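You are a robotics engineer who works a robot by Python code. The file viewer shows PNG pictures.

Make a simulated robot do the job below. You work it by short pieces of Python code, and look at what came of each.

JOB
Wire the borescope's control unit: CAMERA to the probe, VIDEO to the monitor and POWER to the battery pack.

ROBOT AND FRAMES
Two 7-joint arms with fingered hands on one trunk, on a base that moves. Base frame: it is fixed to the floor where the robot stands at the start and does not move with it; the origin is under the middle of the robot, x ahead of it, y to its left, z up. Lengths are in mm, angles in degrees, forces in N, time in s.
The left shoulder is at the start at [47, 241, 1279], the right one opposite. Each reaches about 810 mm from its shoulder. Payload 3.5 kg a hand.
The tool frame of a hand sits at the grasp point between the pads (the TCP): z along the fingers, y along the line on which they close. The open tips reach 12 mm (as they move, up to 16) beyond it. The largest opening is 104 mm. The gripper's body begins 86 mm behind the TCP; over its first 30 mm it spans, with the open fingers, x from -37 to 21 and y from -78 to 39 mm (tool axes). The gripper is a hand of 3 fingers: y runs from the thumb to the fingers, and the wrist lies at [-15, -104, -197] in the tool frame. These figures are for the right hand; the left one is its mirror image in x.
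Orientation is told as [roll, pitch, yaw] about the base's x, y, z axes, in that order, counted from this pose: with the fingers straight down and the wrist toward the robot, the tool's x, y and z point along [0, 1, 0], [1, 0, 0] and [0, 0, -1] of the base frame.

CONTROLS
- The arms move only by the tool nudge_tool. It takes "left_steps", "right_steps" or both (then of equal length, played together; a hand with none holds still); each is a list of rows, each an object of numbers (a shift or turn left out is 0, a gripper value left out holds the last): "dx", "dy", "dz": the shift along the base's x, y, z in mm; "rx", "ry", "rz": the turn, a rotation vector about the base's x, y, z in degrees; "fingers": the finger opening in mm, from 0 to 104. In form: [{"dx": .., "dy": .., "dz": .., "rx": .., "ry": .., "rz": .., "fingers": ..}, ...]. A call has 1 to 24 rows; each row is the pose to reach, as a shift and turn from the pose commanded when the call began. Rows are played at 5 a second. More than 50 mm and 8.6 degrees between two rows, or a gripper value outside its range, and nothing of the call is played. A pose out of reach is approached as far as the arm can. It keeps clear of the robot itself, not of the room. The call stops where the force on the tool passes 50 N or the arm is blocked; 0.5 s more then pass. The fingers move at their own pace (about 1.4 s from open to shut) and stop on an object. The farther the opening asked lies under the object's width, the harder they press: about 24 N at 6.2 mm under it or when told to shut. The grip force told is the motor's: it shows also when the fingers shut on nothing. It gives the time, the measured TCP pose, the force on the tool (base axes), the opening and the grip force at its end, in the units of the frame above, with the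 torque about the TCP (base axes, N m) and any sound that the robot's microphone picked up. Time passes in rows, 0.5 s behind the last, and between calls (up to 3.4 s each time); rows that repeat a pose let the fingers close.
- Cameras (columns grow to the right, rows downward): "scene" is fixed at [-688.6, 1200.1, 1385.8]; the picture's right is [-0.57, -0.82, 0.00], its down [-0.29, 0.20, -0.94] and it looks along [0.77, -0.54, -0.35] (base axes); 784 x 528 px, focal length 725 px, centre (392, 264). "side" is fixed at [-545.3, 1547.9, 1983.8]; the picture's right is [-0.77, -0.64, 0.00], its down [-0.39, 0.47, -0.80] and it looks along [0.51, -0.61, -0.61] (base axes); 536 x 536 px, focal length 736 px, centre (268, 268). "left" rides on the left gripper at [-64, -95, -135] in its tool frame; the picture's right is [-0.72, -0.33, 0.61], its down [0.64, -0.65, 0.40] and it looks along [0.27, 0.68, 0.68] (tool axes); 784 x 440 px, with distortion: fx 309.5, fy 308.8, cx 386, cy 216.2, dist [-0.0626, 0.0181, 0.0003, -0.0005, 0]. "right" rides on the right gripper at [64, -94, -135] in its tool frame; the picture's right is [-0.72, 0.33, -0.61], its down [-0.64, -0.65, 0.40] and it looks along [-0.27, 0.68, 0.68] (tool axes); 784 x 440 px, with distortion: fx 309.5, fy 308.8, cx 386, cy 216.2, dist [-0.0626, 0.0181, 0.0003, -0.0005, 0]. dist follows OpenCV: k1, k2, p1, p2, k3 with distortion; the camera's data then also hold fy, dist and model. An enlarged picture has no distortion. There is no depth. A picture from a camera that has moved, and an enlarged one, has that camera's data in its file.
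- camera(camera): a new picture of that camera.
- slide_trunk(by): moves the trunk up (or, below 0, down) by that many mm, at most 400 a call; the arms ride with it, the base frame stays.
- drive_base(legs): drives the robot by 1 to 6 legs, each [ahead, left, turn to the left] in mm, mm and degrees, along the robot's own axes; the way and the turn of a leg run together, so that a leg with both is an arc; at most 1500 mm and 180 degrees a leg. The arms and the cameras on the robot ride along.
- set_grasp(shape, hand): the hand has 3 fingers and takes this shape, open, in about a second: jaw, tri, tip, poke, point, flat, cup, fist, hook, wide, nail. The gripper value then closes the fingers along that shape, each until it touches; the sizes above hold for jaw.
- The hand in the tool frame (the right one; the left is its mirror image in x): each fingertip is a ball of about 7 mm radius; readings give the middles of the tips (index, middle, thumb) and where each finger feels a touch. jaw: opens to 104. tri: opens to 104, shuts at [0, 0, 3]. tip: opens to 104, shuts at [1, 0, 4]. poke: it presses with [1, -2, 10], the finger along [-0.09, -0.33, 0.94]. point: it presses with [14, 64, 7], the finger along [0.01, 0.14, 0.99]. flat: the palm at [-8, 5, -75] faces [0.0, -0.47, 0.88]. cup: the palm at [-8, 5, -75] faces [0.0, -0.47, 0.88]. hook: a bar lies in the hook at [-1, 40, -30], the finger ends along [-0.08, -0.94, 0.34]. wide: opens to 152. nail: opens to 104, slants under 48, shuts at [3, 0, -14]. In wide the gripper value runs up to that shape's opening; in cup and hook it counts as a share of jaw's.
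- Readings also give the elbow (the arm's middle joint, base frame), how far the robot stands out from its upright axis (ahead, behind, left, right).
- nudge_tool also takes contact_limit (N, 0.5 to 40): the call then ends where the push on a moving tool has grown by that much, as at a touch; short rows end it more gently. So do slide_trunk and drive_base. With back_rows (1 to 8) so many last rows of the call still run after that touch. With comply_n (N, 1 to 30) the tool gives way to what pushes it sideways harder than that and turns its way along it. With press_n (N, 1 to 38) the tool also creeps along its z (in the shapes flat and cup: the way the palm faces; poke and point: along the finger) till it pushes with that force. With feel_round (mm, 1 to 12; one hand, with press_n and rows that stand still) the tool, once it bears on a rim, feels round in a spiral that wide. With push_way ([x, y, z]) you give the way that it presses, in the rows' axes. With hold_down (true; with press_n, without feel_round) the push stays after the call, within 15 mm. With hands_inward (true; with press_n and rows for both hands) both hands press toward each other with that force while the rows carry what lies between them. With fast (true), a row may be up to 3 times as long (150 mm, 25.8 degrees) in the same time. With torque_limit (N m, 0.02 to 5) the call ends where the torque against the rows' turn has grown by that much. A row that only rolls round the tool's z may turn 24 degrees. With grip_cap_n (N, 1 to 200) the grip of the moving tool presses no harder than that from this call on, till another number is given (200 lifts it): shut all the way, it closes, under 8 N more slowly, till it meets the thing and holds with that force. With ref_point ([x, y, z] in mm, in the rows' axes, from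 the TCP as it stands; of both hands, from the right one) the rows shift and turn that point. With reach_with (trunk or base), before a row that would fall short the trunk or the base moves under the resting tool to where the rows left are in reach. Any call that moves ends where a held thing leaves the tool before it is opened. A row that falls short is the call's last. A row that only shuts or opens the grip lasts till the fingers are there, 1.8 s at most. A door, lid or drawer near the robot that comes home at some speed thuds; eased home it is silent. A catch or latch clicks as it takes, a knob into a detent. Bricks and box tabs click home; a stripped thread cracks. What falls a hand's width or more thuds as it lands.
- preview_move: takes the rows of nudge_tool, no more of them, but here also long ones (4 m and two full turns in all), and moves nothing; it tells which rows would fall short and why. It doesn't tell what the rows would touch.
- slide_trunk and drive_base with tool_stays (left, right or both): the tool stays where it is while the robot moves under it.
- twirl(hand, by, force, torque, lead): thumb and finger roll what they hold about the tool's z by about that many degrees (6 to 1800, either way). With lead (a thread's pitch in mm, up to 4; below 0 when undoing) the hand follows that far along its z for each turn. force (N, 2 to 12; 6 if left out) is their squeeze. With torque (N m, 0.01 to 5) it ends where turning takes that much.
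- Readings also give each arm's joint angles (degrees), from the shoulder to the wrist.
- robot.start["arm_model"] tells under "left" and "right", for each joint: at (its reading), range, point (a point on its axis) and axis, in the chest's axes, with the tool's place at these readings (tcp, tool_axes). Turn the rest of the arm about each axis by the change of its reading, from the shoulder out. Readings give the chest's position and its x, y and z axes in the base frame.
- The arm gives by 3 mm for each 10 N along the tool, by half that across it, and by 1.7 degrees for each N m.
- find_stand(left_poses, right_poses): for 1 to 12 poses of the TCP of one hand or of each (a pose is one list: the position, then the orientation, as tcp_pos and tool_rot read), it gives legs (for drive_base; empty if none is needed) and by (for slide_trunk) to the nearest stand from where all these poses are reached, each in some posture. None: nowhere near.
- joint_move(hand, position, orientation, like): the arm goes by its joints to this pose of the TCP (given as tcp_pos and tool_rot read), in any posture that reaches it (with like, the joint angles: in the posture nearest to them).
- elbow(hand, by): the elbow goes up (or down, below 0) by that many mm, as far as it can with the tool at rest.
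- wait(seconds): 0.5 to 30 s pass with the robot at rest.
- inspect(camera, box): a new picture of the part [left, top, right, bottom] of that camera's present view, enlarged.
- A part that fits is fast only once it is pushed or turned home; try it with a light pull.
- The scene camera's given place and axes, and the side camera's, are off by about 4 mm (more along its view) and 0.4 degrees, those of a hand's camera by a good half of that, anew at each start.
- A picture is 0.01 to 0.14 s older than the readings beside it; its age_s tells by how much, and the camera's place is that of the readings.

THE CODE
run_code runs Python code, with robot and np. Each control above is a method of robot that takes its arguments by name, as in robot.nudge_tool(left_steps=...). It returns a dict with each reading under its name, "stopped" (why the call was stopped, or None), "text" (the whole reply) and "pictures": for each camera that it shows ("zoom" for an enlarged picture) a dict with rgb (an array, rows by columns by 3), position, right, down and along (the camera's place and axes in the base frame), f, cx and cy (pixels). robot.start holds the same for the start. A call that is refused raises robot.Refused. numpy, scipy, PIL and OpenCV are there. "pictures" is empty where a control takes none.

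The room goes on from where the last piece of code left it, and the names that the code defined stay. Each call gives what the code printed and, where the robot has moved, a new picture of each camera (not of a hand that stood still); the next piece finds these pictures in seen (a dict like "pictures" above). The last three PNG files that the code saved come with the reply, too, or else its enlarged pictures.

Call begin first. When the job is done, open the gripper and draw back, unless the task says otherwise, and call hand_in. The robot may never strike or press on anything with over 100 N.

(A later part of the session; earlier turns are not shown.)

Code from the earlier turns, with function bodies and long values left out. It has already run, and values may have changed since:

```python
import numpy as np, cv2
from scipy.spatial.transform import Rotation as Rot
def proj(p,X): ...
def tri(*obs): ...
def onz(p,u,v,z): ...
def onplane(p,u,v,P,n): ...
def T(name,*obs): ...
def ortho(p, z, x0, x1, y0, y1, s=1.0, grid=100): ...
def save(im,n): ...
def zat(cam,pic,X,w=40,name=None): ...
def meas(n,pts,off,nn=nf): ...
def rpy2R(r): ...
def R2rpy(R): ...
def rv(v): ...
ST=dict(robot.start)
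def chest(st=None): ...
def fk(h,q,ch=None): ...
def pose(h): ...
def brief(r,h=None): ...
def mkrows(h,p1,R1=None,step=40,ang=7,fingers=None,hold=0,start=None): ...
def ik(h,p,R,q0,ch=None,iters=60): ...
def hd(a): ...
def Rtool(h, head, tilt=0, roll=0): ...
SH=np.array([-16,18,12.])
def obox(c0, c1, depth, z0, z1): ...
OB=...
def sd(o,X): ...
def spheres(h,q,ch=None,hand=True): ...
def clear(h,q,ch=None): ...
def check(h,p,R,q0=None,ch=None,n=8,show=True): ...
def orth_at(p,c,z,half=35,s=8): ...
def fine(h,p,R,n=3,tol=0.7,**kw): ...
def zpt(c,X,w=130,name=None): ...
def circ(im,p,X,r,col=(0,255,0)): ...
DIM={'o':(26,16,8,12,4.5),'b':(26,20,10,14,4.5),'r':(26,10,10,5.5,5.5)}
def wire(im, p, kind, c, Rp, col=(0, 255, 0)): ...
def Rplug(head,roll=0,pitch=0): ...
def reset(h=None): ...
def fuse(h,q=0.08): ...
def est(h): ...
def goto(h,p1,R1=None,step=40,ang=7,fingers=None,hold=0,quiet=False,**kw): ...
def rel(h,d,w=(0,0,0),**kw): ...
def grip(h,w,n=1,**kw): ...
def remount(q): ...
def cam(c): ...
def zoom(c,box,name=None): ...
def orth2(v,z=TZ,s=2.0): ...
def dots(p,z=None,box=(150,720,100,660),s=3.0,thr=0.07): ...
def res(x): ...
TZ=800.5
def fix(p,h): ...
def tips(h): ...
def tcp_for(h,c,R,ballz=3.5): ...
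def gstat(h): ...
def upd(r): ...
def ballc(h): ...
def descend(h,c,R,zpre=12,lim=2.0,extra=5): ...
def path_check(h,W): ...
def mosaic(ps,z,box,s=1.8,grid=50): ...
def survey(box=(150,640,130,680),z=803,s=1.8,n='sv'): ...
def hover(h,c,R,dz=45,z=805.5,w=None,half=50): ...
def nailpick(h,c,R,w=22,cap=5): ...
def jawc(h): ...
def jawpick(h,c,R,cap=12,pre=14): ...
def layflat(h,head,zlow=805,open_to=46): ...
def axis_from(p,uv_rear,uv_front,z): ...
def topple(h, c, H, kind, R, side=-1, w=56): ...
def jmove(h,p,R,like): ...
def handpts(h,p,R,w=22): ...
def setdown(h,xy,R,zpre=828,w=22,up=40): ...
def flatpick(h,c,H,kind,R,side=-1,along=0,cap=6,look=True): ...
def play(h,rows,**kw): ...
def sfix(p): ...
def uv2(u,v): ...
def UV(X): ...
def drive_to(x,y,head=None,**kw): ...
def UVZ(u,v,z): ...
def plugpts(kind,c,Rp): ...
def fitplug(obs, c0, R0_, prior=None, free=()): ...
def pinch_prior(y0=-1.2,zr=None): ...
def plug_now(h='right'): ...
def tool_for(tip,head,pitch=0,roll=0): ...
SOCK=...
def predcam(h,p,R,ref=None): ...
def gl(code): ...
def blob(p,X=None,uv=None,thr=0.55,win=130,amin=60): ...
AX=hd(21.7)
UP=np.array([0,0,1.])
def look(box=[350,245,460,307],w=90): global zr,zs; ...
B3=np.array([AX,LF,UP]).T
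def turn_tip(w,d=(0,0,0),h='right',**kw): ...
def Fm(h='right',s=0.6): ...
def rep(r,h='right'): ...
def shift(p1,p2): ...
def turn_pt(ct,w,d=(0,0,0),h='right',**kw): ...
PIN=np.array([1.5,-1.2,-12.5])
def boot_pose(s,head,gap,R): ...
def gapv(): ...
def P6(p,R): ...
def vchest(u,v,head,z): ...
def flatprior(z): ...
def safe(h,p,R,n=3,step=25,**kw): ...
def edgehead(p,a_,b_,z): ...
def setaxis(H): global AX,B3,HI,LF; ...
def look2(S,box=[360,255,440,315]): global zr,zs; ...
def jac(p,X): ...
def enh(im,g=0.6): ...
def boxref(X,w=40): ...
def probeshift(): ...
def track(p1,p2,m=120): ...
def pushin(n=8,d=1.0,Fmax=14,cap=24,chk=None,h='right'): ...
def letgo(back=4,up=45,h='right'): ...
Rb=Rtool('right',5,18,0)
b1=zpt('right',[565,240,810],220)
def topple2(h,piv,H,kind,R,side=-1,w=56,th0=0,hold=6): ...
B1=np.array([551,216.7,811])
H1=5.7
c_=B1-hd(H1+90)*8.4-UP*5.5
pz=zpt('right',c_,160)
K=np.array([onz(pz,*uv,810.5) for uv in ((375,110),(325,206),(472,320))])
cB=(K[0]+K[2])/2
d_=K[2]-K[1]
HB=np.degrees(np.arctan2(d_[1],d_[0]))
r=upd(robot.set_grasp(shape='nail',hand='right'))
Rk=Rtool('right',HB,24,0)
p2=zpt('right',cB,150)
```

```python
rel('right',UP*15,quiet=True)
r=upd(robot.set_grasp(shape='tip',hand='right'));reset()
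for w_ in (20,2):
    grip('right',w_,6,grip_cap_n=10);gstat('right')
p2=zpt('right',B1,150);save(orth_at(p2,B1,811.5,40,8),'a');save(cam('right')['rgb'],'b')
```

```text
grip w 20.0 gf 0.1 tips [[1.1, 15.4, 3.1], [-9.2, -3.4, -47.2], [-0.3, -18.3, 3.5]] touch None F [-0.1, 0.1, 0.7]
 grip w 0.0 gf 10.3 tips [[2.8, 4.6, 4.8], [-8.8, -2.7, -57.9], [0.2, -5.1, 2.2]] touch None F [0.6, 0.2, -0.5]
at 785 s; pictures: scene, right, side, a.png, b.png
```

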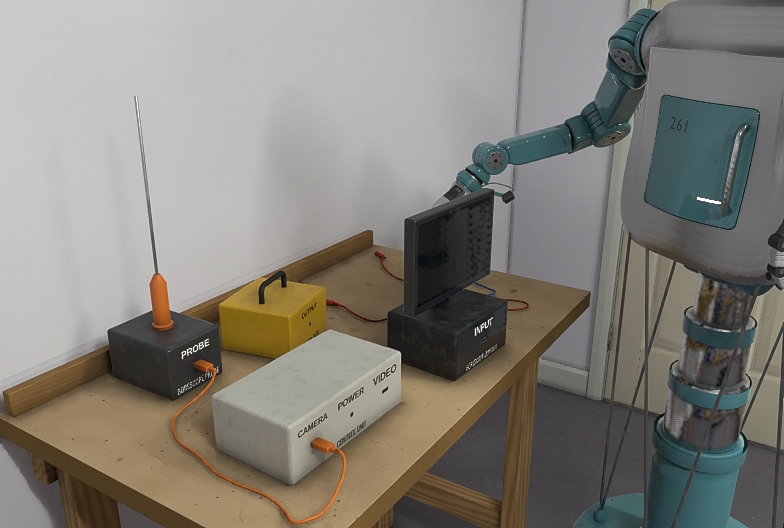

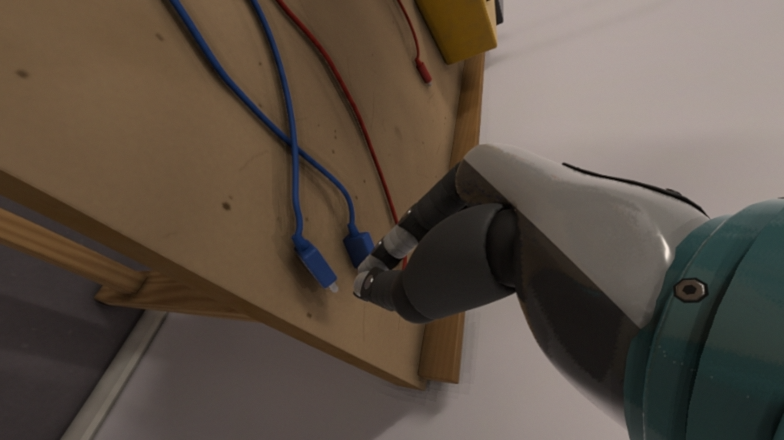

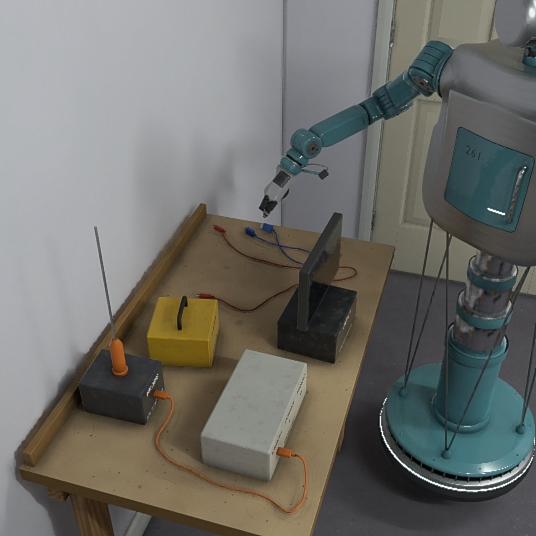

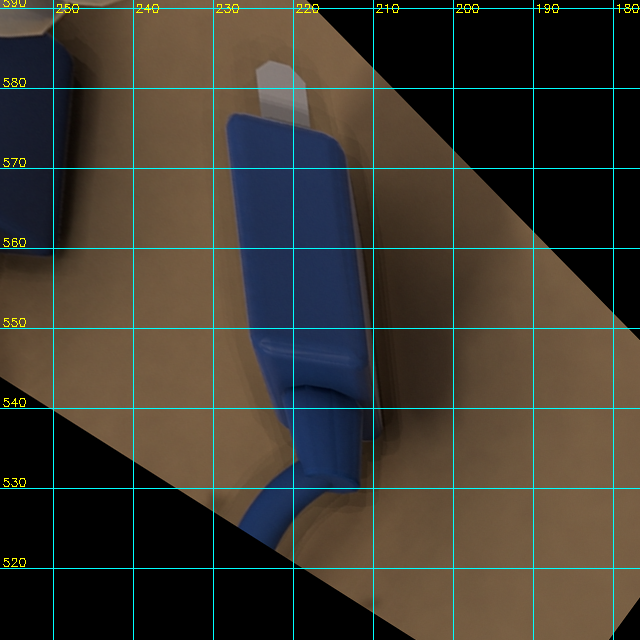

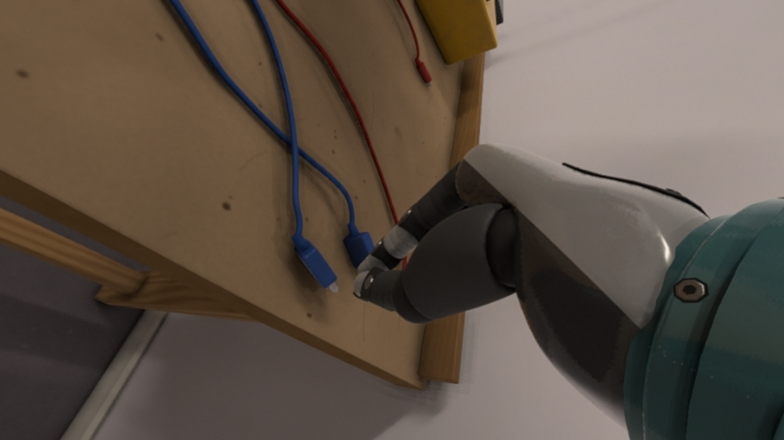

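```python
def tiptopple(h,cflat,H,kind,R,th0=25,side=-1,w=6,back=1.0):
    L,W,T,_,_=DIM[kind];l=hd(H+90)*side
    grip(h,w,4);gstat(h);t=np.array(ST[h+'_fingertips']);
    a_,b_=R@t[0],R@t[2];fo=a_ if a_@l>b_@l else b_;half=abs((a_-b_)@l)/2
    piv=np.array([cflat[0],cflat[1],TZ])-l*W/2-hd(H)*back;a0=-(T+7.5);b0=min(W/2+half,W-3.5)
    pts=[piv+l*(a0*np.cos(th)+b0*np.sin(th))+UP*(-a0*np.sin(th)+b0*np.cos(th))-fo for th in np.radians(np.linspace(th0,90,9))]
    s=pts[0]-l*3+UP*2
    goto(h,s+UP*25,R,quiet=True);goto(h,s,R,step=8,quiet=True,contact_limit=3)
    p0=est(h)[0];pts+=[pts[-1]-UP*1.5,pts[-1]-UP*3]
    rows=[dict(zip(['dx','dy','dz'],map(float,q-p0))) for q in pts]
    r=play(h,rows+[rows[-1]],contact_limit=3);print(bool(r['stopped']));gstat(h);print(tips(h)[[0,2]].round(1).tolist(),tips(h)[[0,2]].mean(0))
Rk=Rtool('right',8.5,20,0)
tiptopple('right',cB,8.5,'b',Rk,th0=20)
save(zpt('right',cB,130)['rgb'],'a');save(zpt('side',cB-SH,50)['rgb'],'c')
```

```text
grip w 5.8 gf 0.0 tips [[0.9, 9.9, 3.9], [-8.7, -3.9, -47.1], [0.1, -11.2, 2.9]] touch None F [-0.4, 0.4, -0.2]
True
 grip w 5.9 gf 0.0 tips [[0.9, 9.9, 3.9], [-8.7, -3.9, -47.1], [0.1, -11.2, 2.9]] touch [None, None, [3.5, -14.5, 11.9]] F [1.0, -0.5, 0.1]
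[[551.2, 222.9, 819.6], [554.7, 202.1, 820.7]] [553.  212.5 820.1]
at 791 s; pictures: scene, right, side, a.png, c.png
```

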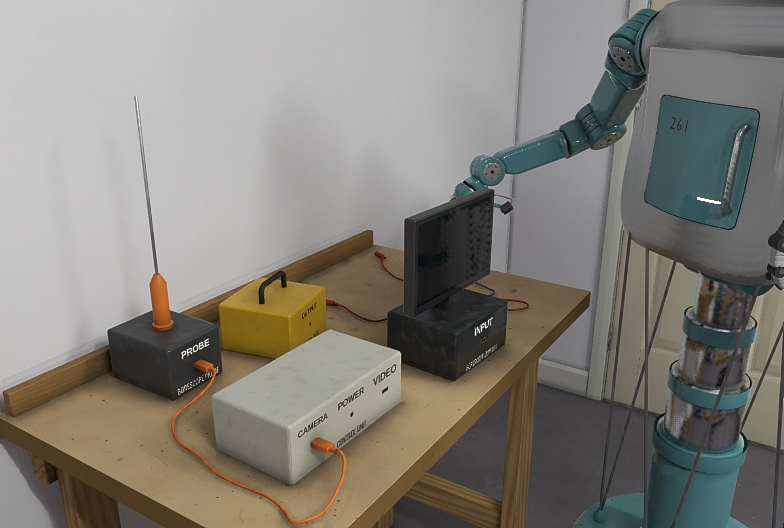

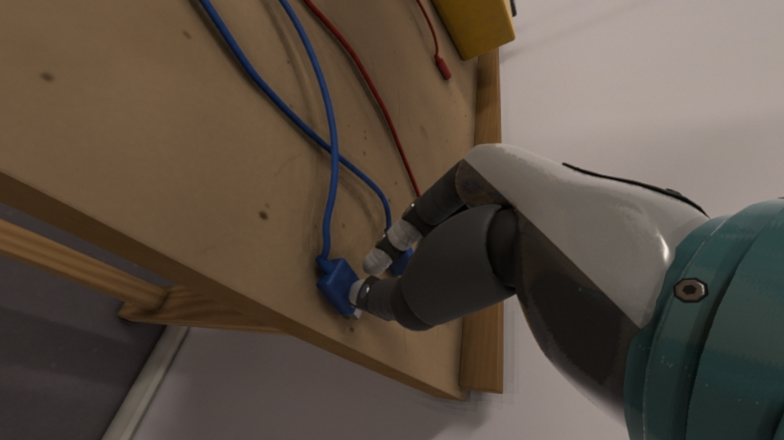

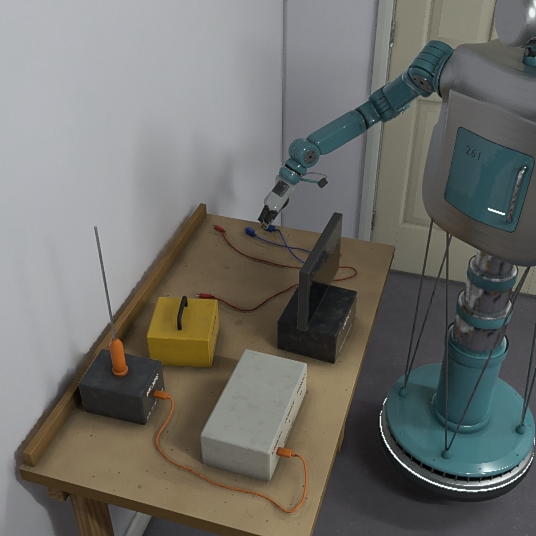

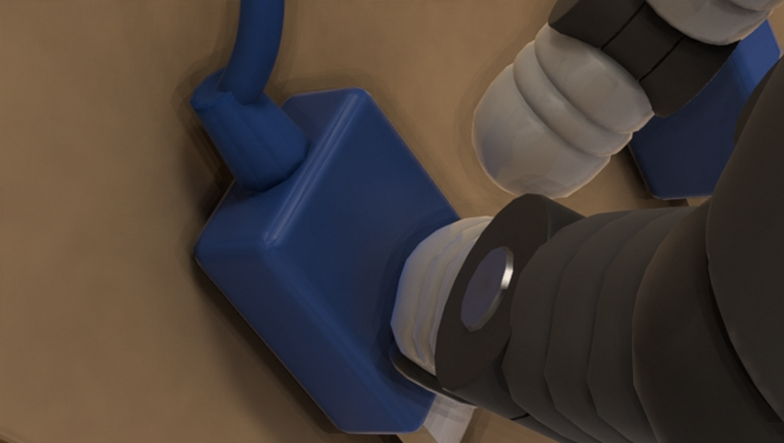

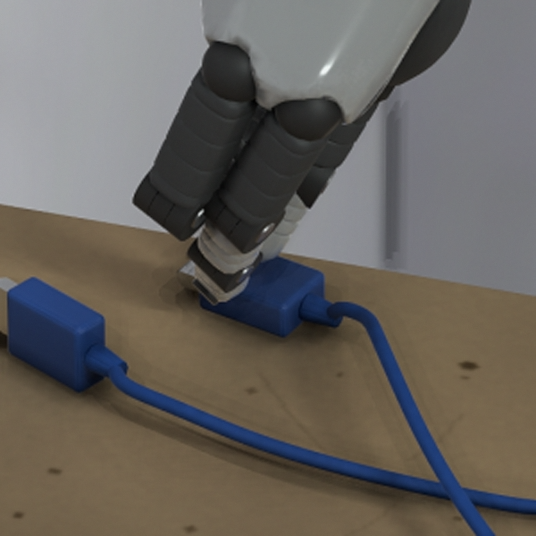

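```python
pz=zpt('right',cB,130)
def flatpose(p,rl,rr,fr,z=810.5):
    K=np.array([onz(p,*uv,z) for uv in (rl,rr,fr)]);d_=K[2]-K[1];w_=K[0]-K[1]
    H=(np.degrees(np.arctan2(d_[1],d_[0]))+np.degrees(np.arctan2(w_[1],w_[0]))-90)/2
    c=(K[0]+K[1])/2+hd(H)*13;print('c',c,'H',H,np.degrees(np.arctan2(d_[1],d_[0])),'L,W',np.linalg.norm(d_),np.linalg.norm(w_));return c,H
c2,H2=flatpose(pz,(364,86),(267,244),(428,430))
def picpose(p):
    ct,At,pm,Rm,h=p['raw'];return pm+Rm@(ct-np.array([64 if h=='right' else -64,-94,-135])),Rm
pp,RR=picpose(pz);print(pp,pose('right')[0]);tt=pp+np.array(ST['right_fingertips'])@RR.T
print(((tt[[0,2]]-c2)@np.array([hd(H2),hd(H2+90),UP]).T).round(1))
im=pz['rgb'].copy();wire(im,pz,'b',c2-UP*5,Rplug(H2));circ(im,pz,tt[0],7,(255,255,0));circ(im,pz,tt[2],7,(255,255,0));save(im,'a')
```

```text
c [554.7 206.3 810.5] H 7.218237362169205 8.239489895303125 L,W 27.971680627724485 19.531270313827005
[554.1 213.4 823.6] [552.2 213.  823.5]
[[ 0.5 17.1  9.2]
 [ 1.4 -3.9 10.3]]
at 791 s; pictures: a.png
```

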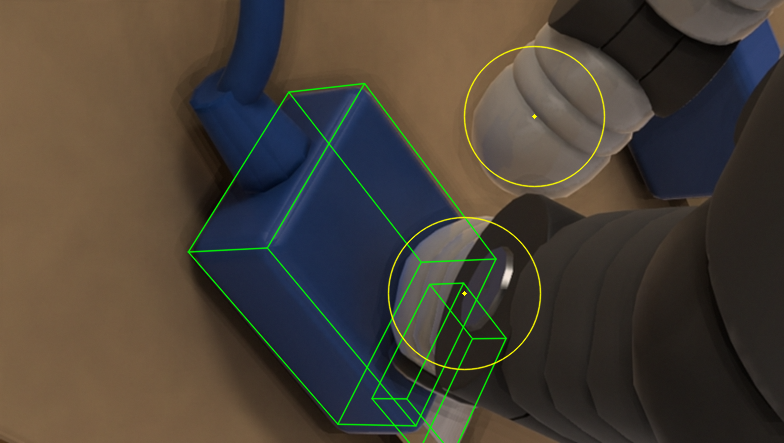

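```python
def planrows(h,W):
    p0,Rc=est(h);rows=[]
    for p,R,w in W:
        row=dict(zip(['dx','dy','dz','rx','ry','rz'],map(float,np.r_[np.array(p)-p0,Rot.from_matrix(R@Rc.T).as_rotvec(degrees=True)])))
        if w is not None:row['fingers']=float(w)
        rows.append(row)
    return rows
Bp=np.array([hd(H2),hd(H2+90),UP]).T
p0_,Rc=est('right');bc=np.array([0.5,-0.8,3.4]);cur=p0_+Rc@bc
now=np.array([1.0,6.6,9.75])
def wp(al,lat,z,tilt,w):
    R=Rtool('right',H2,tilt,0);return (cur+Bp@(np.array([al,lat,z])-now)-R@bc,R,w)
W_=[wp(0,6.6,10.3,15,None),wp(-1.5,6.6,10,10,None),wp(-2.5,5,9.7,10,9.2),wp(-2.5,3.3,9,10,12.4),wp(-2.5,1.6,7.8,10,15.5),wp(-2.5,0,6,10,18.6),wp(-2.5,0,5.2,10,18.6)]
r=play('right',planrows('right',W_));gstat('right')
pz=zpt('right',cB,130);save(pz['rgb'],'a');save(zpt('side',cB-SH,50)['rgb'],'c')
```

```text
grip w 18.9 gf 0.0 tips [[-0.4, 16.3, 4.1], [-9.2, -3.0, -46.8], [-0.1, -17.2, 3.2]] touch [[0.8, 13.3, 9.9], None, None] F [0.5, -0.5, -0.4]
at 793 s; pictures: scene, right, side, a.png, c.png
```

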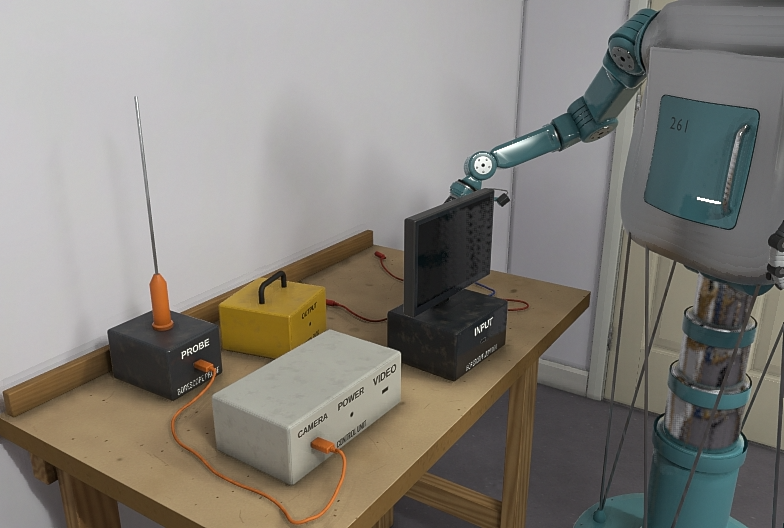

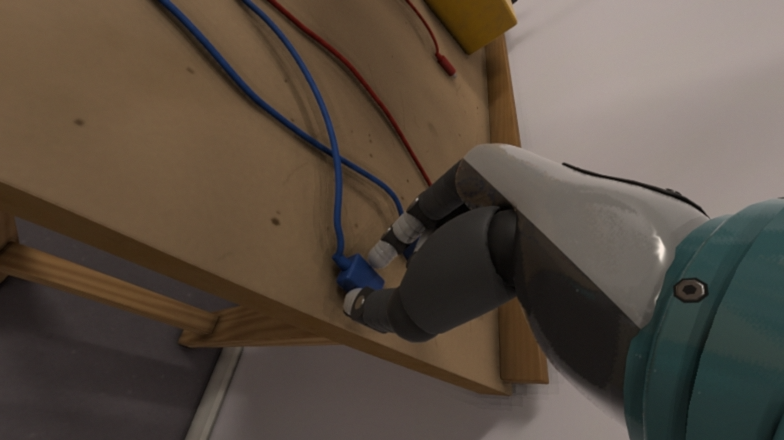

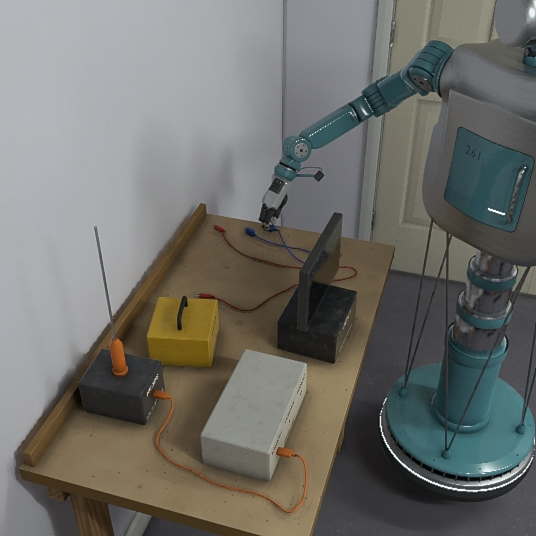

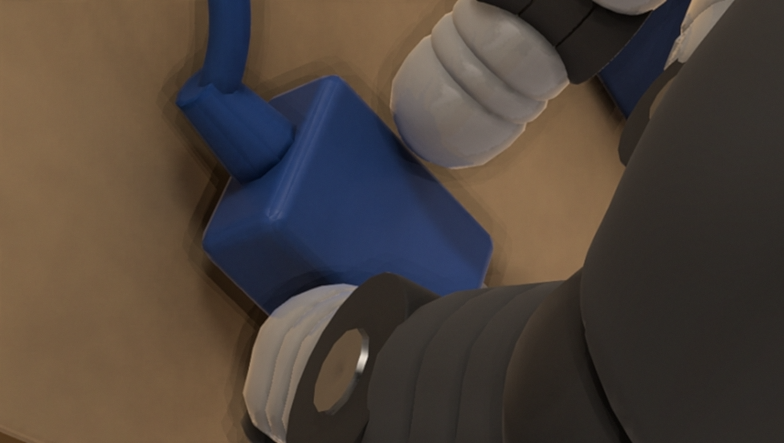

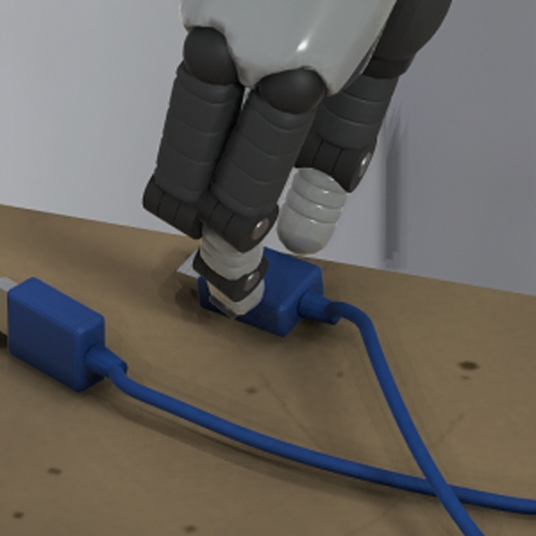

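```python
r=rel('right',-UP*4,step=0.8,contact_limit=3,quiet=True,hold=1);gstat('right');print(bool(r['stopped']),tips('right')[[0,2]].round(1).tolist())
z1=zpt('right',cB,130);s1=zpt('side',cB-SH,50)
r=rel('right',-UP*5,step=0.8,contact_limit=3,quiet=True,hold=1);gstat('right');print(bool(r['stopped']),tips('right')[[0,2]].round(1).tolist())
z2=zpt('right',cB,130);s2=zpt('side',cB-SH,50)
save(np.vstack([z1['rgb'],z2['rgb']]),'a');save(np.hstack([s1['rgb'],s2['rgb']]),'c')
```

```text
grip w 19.9 gf 0.1 tips [[0.1, 17.1, 3.9], [-9.2, -3.0, -46.8], [-0.1, -17.9, 2.9]] touch [[1.0, 10.8, 4.6], None, [-0.3, -10.9, 4.1]] F [0.5, -0.2, -0.5]
False [[547.5, 222.9, 809.7], [552.0, 188.2, 811.0]]
t796 stopped=stopped in row 7 (right hand): the force on the tool changed by as much as was asked; the commanded pose now lies on the row's line, as far along as the tool got
 right pos [548.0, 207.2, 814.7] rot [-10.1, 0.4, 97.3] F [-0.2, -1.7, 1.3] M [0.01, 0.0, -0.02] w 18.1 gf 0.1 elbow [421.2, -123.3, 1123.3] q [-30.7, 46.3, 18.7, 89.7, 71.6, -34.7, -46.3]
 right_touch: [[0.5, 13.1, 7.4], None, [-0.5, -10.7, 3.4]]
 grip w 18.1 gf 0.1 tips [[-0.2, 15.7, 5.0], [-9.2, -3.0, -46.8], [0.1, -17.9, 3.1]] touch [[0.5, 13.1, 7.4], None, [-0.5, -10.7, 3.4]] F [-0.2, -1.7, 1.3]
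True [[547.1, 222.9, 809.7], [550.7, 189.5, 811.8]]
at 796 s; pictures: scene, right, side, a.png, c.png
```

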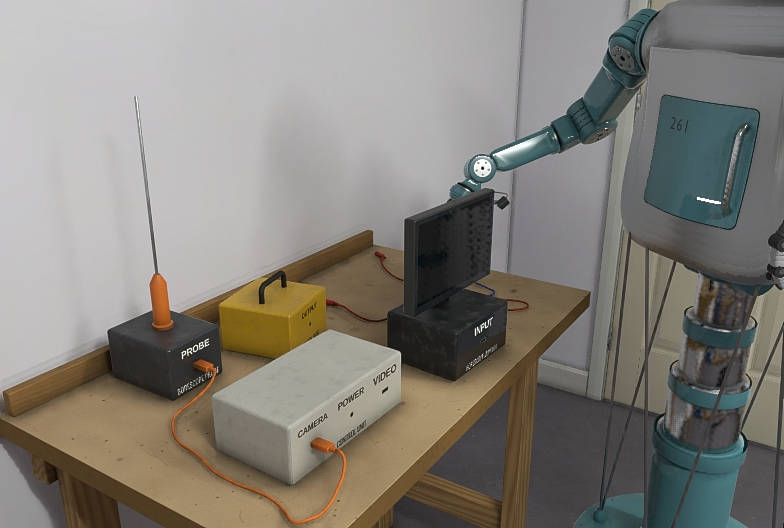

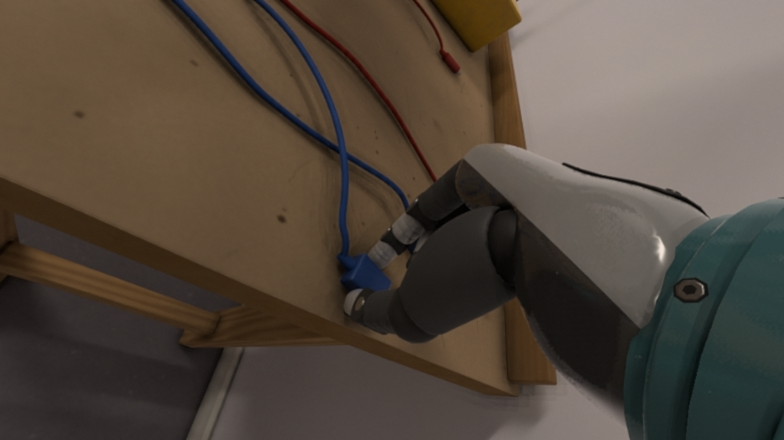

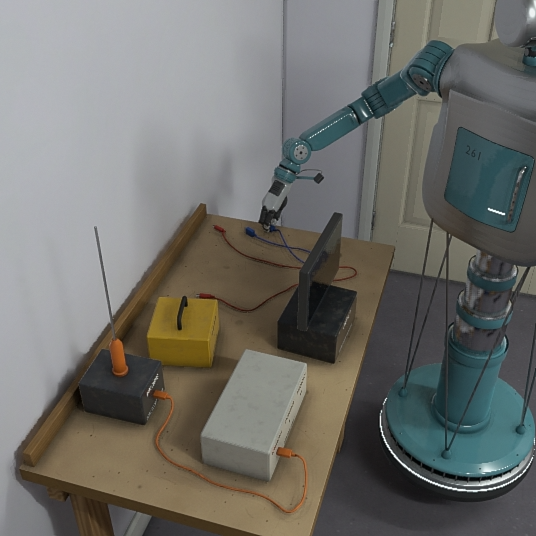

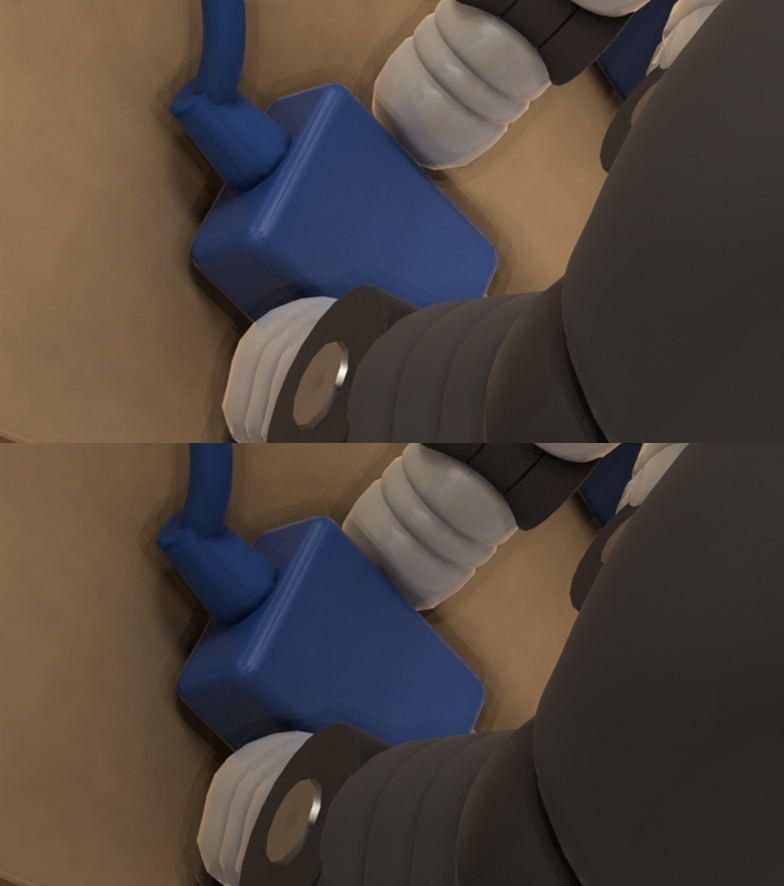

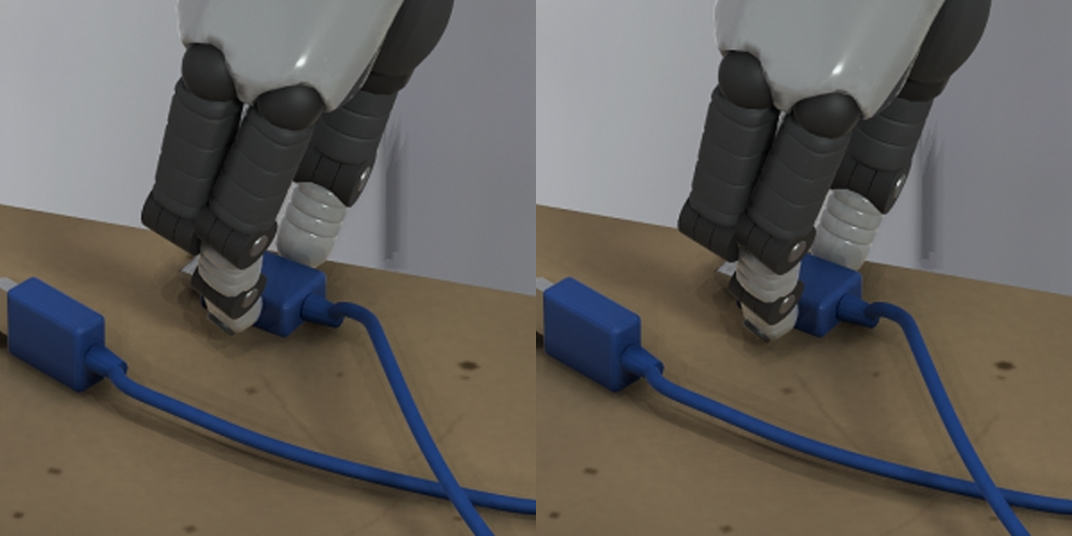

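```python
turn_pt((0,16,4),hd(H2)*2,quiet=True,ang=1)
r=play('right',[{'fingers':0}]*8,press_n=2.5,push_way=[0,0,-1],grip_cap_n=10);gstat('right')
rel('right',[0,0,24],step=6,quiet=True);gstat('right')
zr=zoom('right',[300,215,430,315]);save(zr['rgb'],'a');save(zpt('side',cB+UP*20-SH,50)['rgb'],'c')
```

```text
grip w 17.3 gf 9.7 tips [[0.7, 15.9, 3.9], [-8.5, -2.8, -58.1], [-0.4, -16.3, 2.2]] touch [[0.2, 10.9, 3.8], None, [0.6, -12.7, 5.4]] F [0.5, -0.9, 1.4]
 grip w 17.4 gf 9.8 tips [[0.7, 15.9, 3.9], [-8.5, -2.8, -58.1], [-0.4, -16.3, 2.2]] touch [[-0.1, 11.4, 3.8], None, [-0.1, -10.3, 2.7]] F [0.3, -0.1, -0.2]
at 801 s; pictures: scene, right, side, a.png, c.png
```

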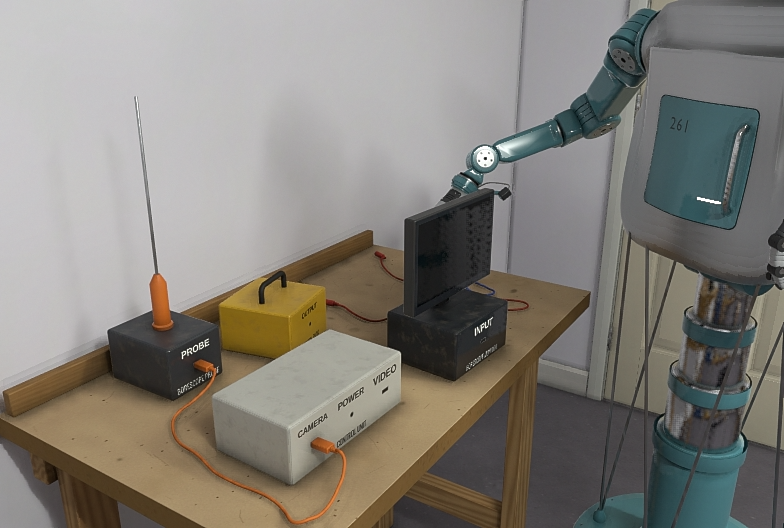

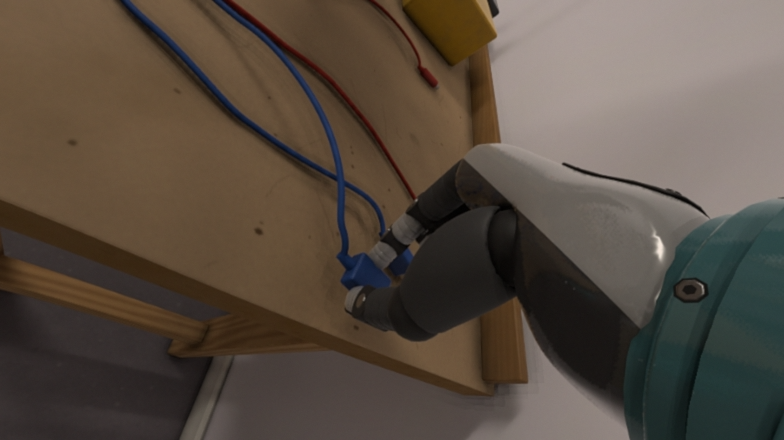

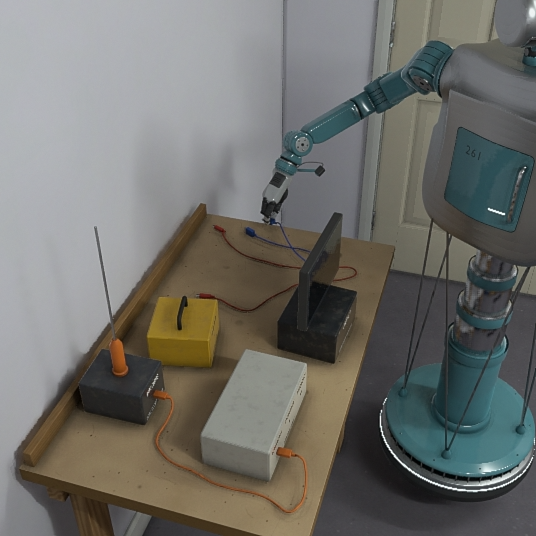

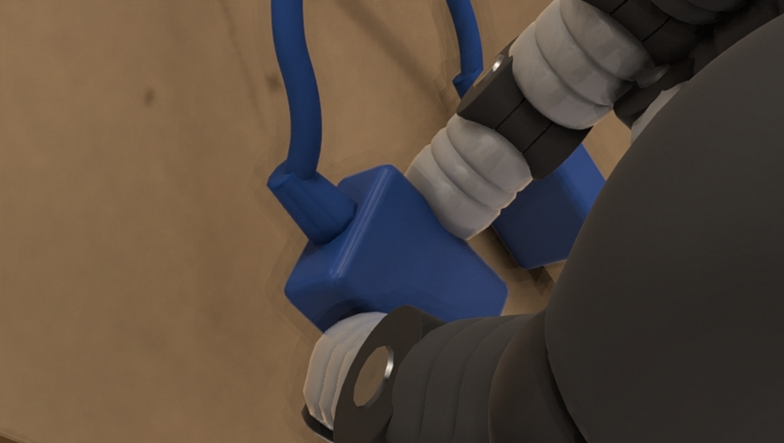

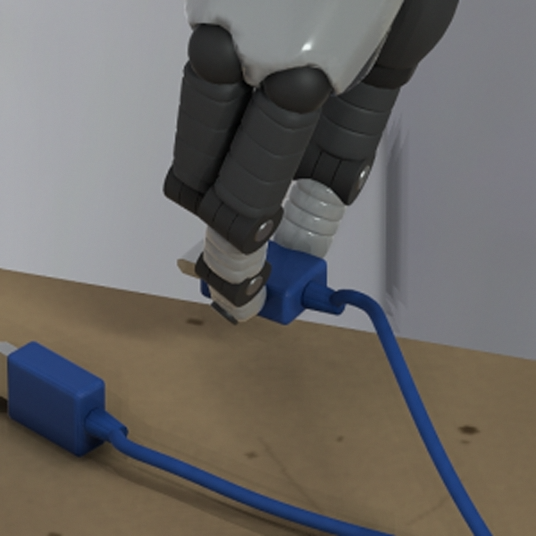

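```python
OB['monb']['c']+=[7,-10,0];OB['screen']['c']+=[7,-10,0];OB['bat']['c']+=[7,-10,0];OB['bath']['c']+=[7,-10,0]
Rm_=Rtool('right',18,11,2)
safe('right',UVZ(586,-10,880),est('right')[1],1,step=15)
safe('right',UVZ(560,90,890),Rm_,2,step=15)
s1=zpt('side',np.array([400,270,805])-SH,170)
drive_to(*uv2(-226,60)[:2])
s2=zpt('side',np.array([400,270,805])-SH,170);gstat('right')
save(np.hstack([s1['rgb'],s2['rgb']]),'a');print(clear('right',ST['right_joint angles']))
```

```text
at [546.  210.1 879.2] clear (133, 'table', 'palm') q [-39.7, 48.5, 29.9, 101.4, 71.4, -39.3, -38.7]
at [486.1 292.4 888.8] clear (143, 'table', 'palm') q [-22.7, 53.7, 12.9, 103.9, 63.6, -42.9, -31.7]
base [-239.1, -28.7, 80.4] [-232.   63.] None right [279.8, 260.2, 891.1] [357. 136.]
 grip w 17.4 gf 9.8 tips [[0.7, 15.9, 3.9], [-8.5, -2.8, -58.1], [-0.4, -16.3, 2.2]] touch [[-0.1, 10.8, 4.2], None, [0.5, -10.3, 2.8]] F [-0.8, -0.1, -0.3]
(71, 'screen', 'palm')
at 806 s; pictures: scene, right, left, side, a.png
```

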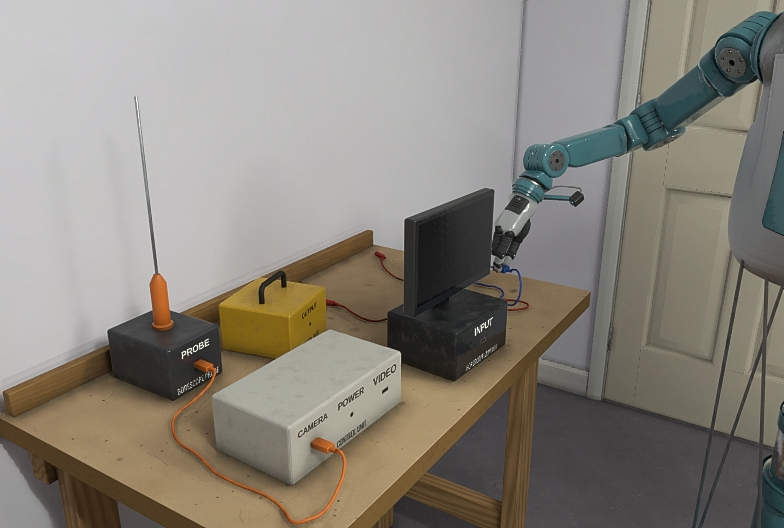

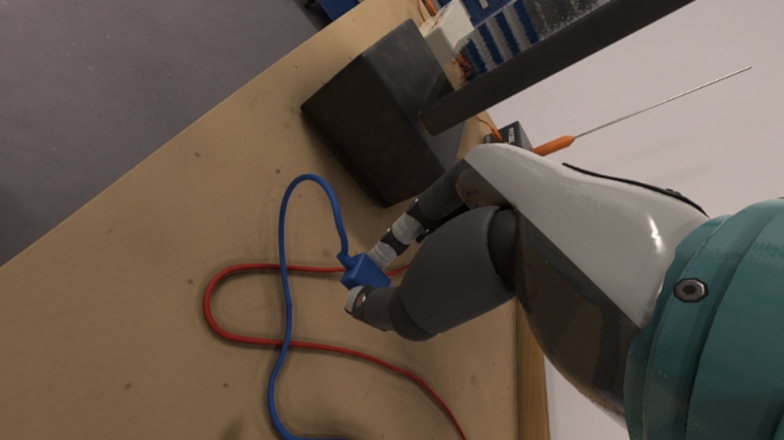

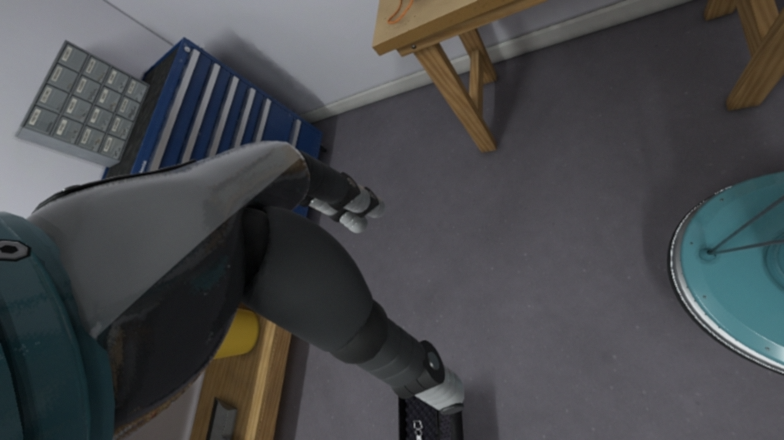

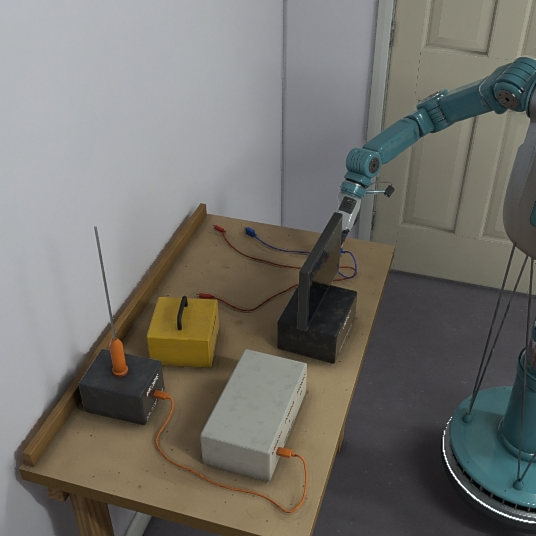

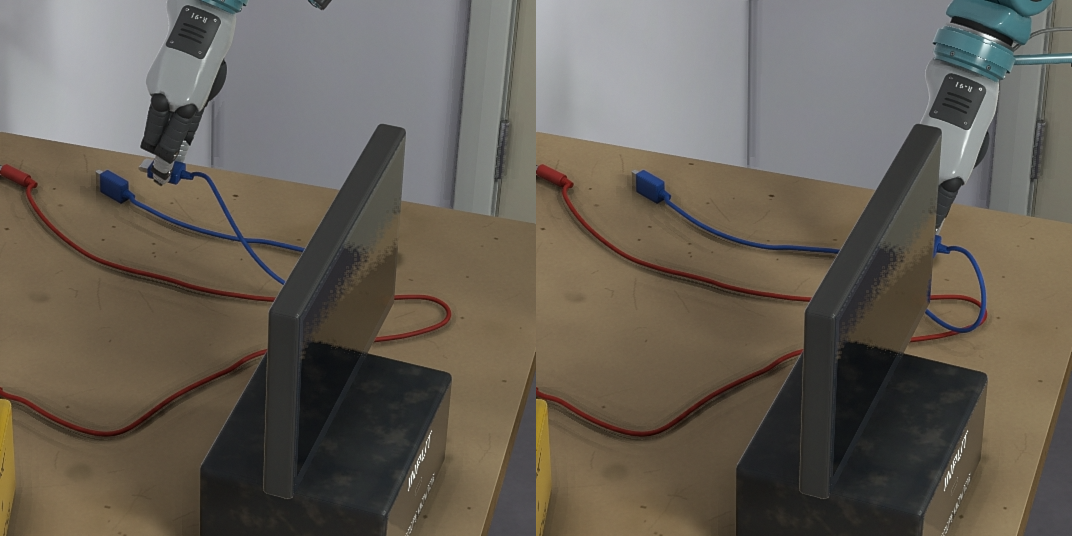

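```python
safe('right',UVZ(215,140,900),Rm_,2,step=15)
drive_to(*uv2(-232,240)[:2]);gstat('right')
setaxis(18.3);SOCK['MON']=np.array([123,445,844.5])
VP=[]
for d_ in ((-50,-40,85),(-45,30,75),(-45,0,70)):
    if not safe('right',SOCK['MON']+B3@np.array(d_),Rm_,2,step=15):break
    VP.append(zpt('right',SOCK['MON'],150))
gstat('right')
save(enh(np.vstack([v['rgb'] for v in VP])),'a')
```

```text
at [146.3 209.6 902. ] clear (128, 'screen', 'palm') q [-35.0, 38.8, 12.6, 132.0, 35.5, -51.8, -13.3]
base [-303.2, 131.1, 80.3] [-232.  235.] None right [78.8, 371.7, 901.1] [212. 315.]
 grip w 17.4 gf 9.8 tips [[0.7, 15.9, 3.9], [-8.5, -2.8, -58.1], [-0.4, -16.3, 2.2]] touch [[0.0, 10.8, 3.5], None, [-0.3, -9.6, 3.4]] F [-0.1, -0.4, -0.4]
at [ 87.2 389.9 929.9] clear (75, 'screen', 'wrist') q [-31.1, 42.6, 14.6, 133.5, 39.3, -56.8, -10.7]
at [ 72.  459.6 918.2] clear (70, 'screen', 'wrist') q [-11.2, 40.4, -0.4, 124.6, 33.4, -61.8, -8.0]
at [ 81.2 431.1 915.4] clear (70, 'screen', 'wrist') q [-19.1, 41.9, 4.4, 127.2, 35.0, -58.5, -8.5]
 grip w 17.4 gf 9.6 tips [[0.7, 15.9, 3.9], [-8.5, -2.8, -58.1], [-0.4, -16.3, 2.2]] touch [[-0.3, 10.7, 3.6], None, [0.1, -10.1, 3.0]] F [0.4, 0.4, -0.4]
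at 817 s; pictures: scene, right, left, side, a.png
```

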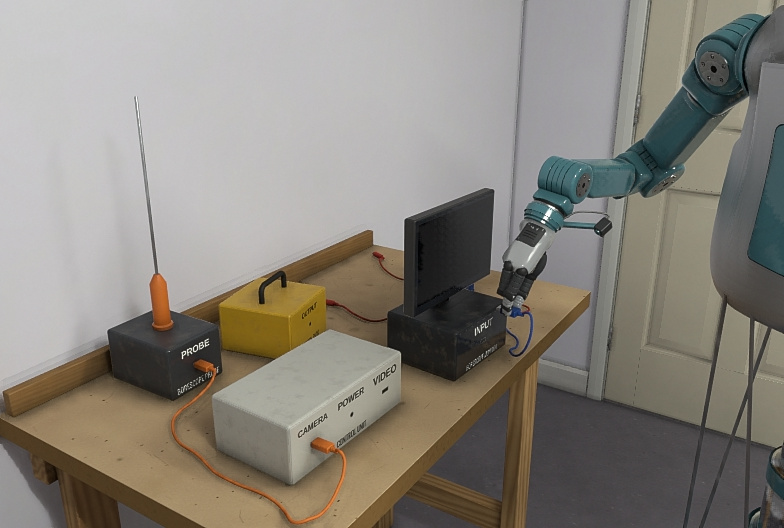

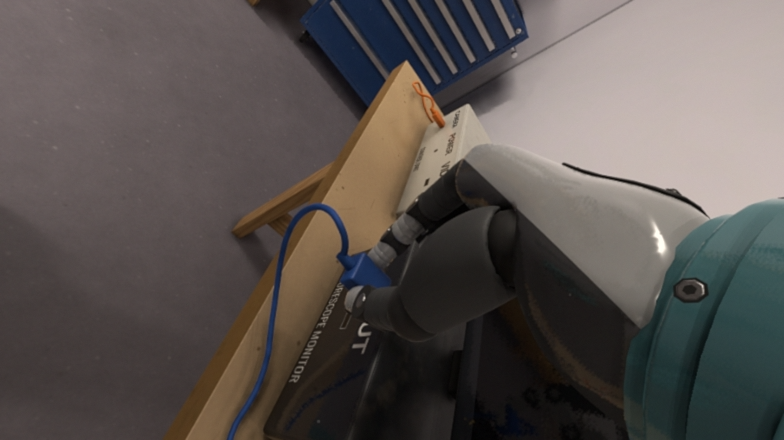

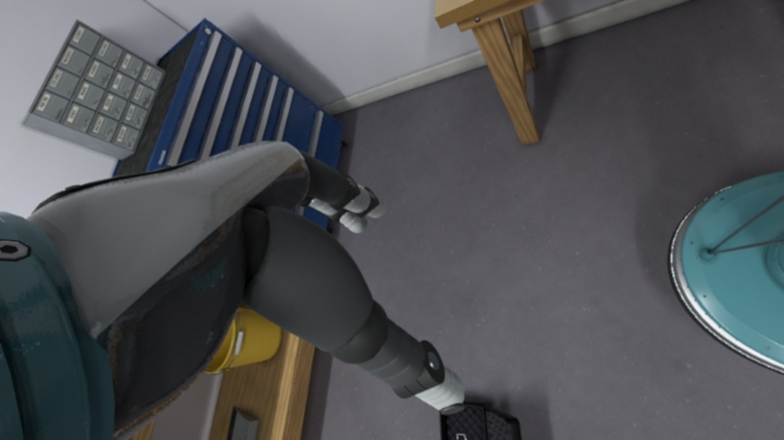

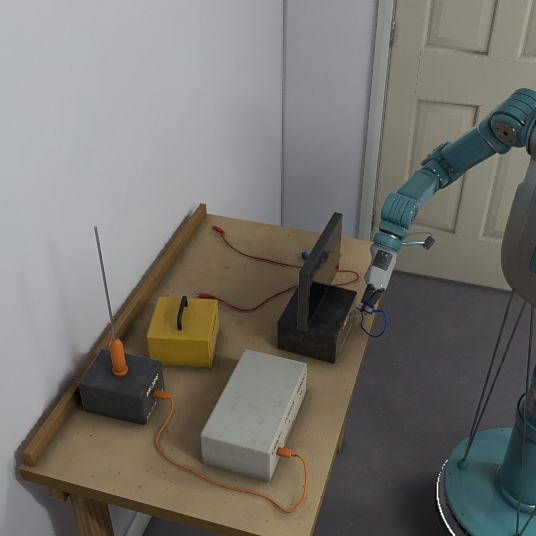

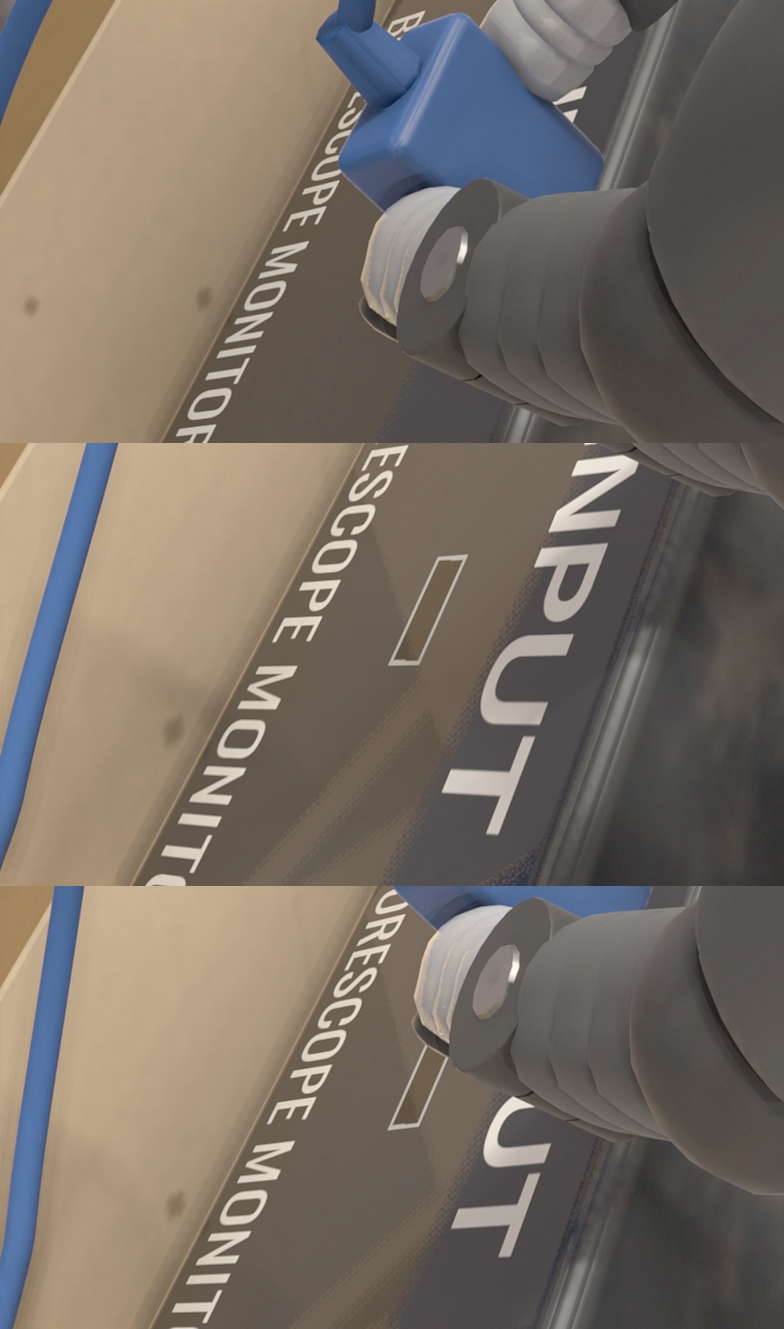

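```python
S_=onz(VP[1],428.5,167,844.5);print(S_,onz(VP[1],404,221.5,844.5),onz(VP[2],404,242.5,844.5),onz(VP[1],453,112.5,844.5))
print(edgehead(VP[1],(366,0),(133,440),802),edgehead(VP[2],(378,0),(152,440),802),edgehead(VP[0],(350,70),(163,440),802))
SOCK['MON']=S_+(onz(VP[2],404,242.5,844.5)-onz(VP[1],404,221.5,844.5))/2
MS=zpt('scene',SOCK['MON']-AX*14-SH,65);MD=zpt('side',SOCK['MON']-AX*14-SH,60)
HOLD={'c':np.array([-2.0,0.2,8.0]),'R':Rtool('right',0,10,2).T,'kind':'b'}
p_,R_=tool_for(SOCK['MON']-AX*20,HI)
safe('right',p_-AX*10,R_,2,step=15);goto('right',p_,R_,step=4,contact_limit=2)
zs=zpt('scene',SOCK['MON']-AX*14-SH,65);zd=zpt('side',SOCK['MON']-AX*14-SH,60);zr=zoom('right',[300,215,430,315])
save(enh(np.vstack([MS['rgb'],zs['rgb']])),'a');save(enh(np.hstack([MD['rgb'],zd['rgb']])),'b');save(enh(zr['rgb']),'c')
```

```text
[121.9 453.3 844.5] [124.5 445.6 844.5] [126.7 444.3 844.5] [119.2 461.3 844.5]
(np.float64(18.1), array([113.6, 485.6, 802. ]), array([136. , 416.8, 802. ])) (np.float64(18.1), array([111.2, 497.9, 802. ]), array([137.5, 417.6, 802. ])) (np.float64(19.4), array([110.8, 490.6, 802. ]), array([138.4, 412.2, 802. ]))
at [ 70.1 435.1 850. ] clear (47, 'monb', 'palm') q [-17.5, 37.6, -2.4, 116.7, 31.8, -49.3, -12.7]
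t821 stopped=None
 right pos [79.3, 436.8, 851.1] rot [-10.0, -2.1, 108.3] F [-0.1, 0.8, -0.5] M [0.0, 0.01, 0.01] w 17.4 gf 10.2 elbow [116.4, 48.0, 1073.3] q [-16.9, 38.9, -2.0, 115.3, 33.8, -48.6, -13.5]
 right_touch: [[-0.4, 11.1, 4.4], None, [0.8, -9.2, 2.9]]
at 821 s; pictures: scene, right, side, a.png, b.png, c.png
```

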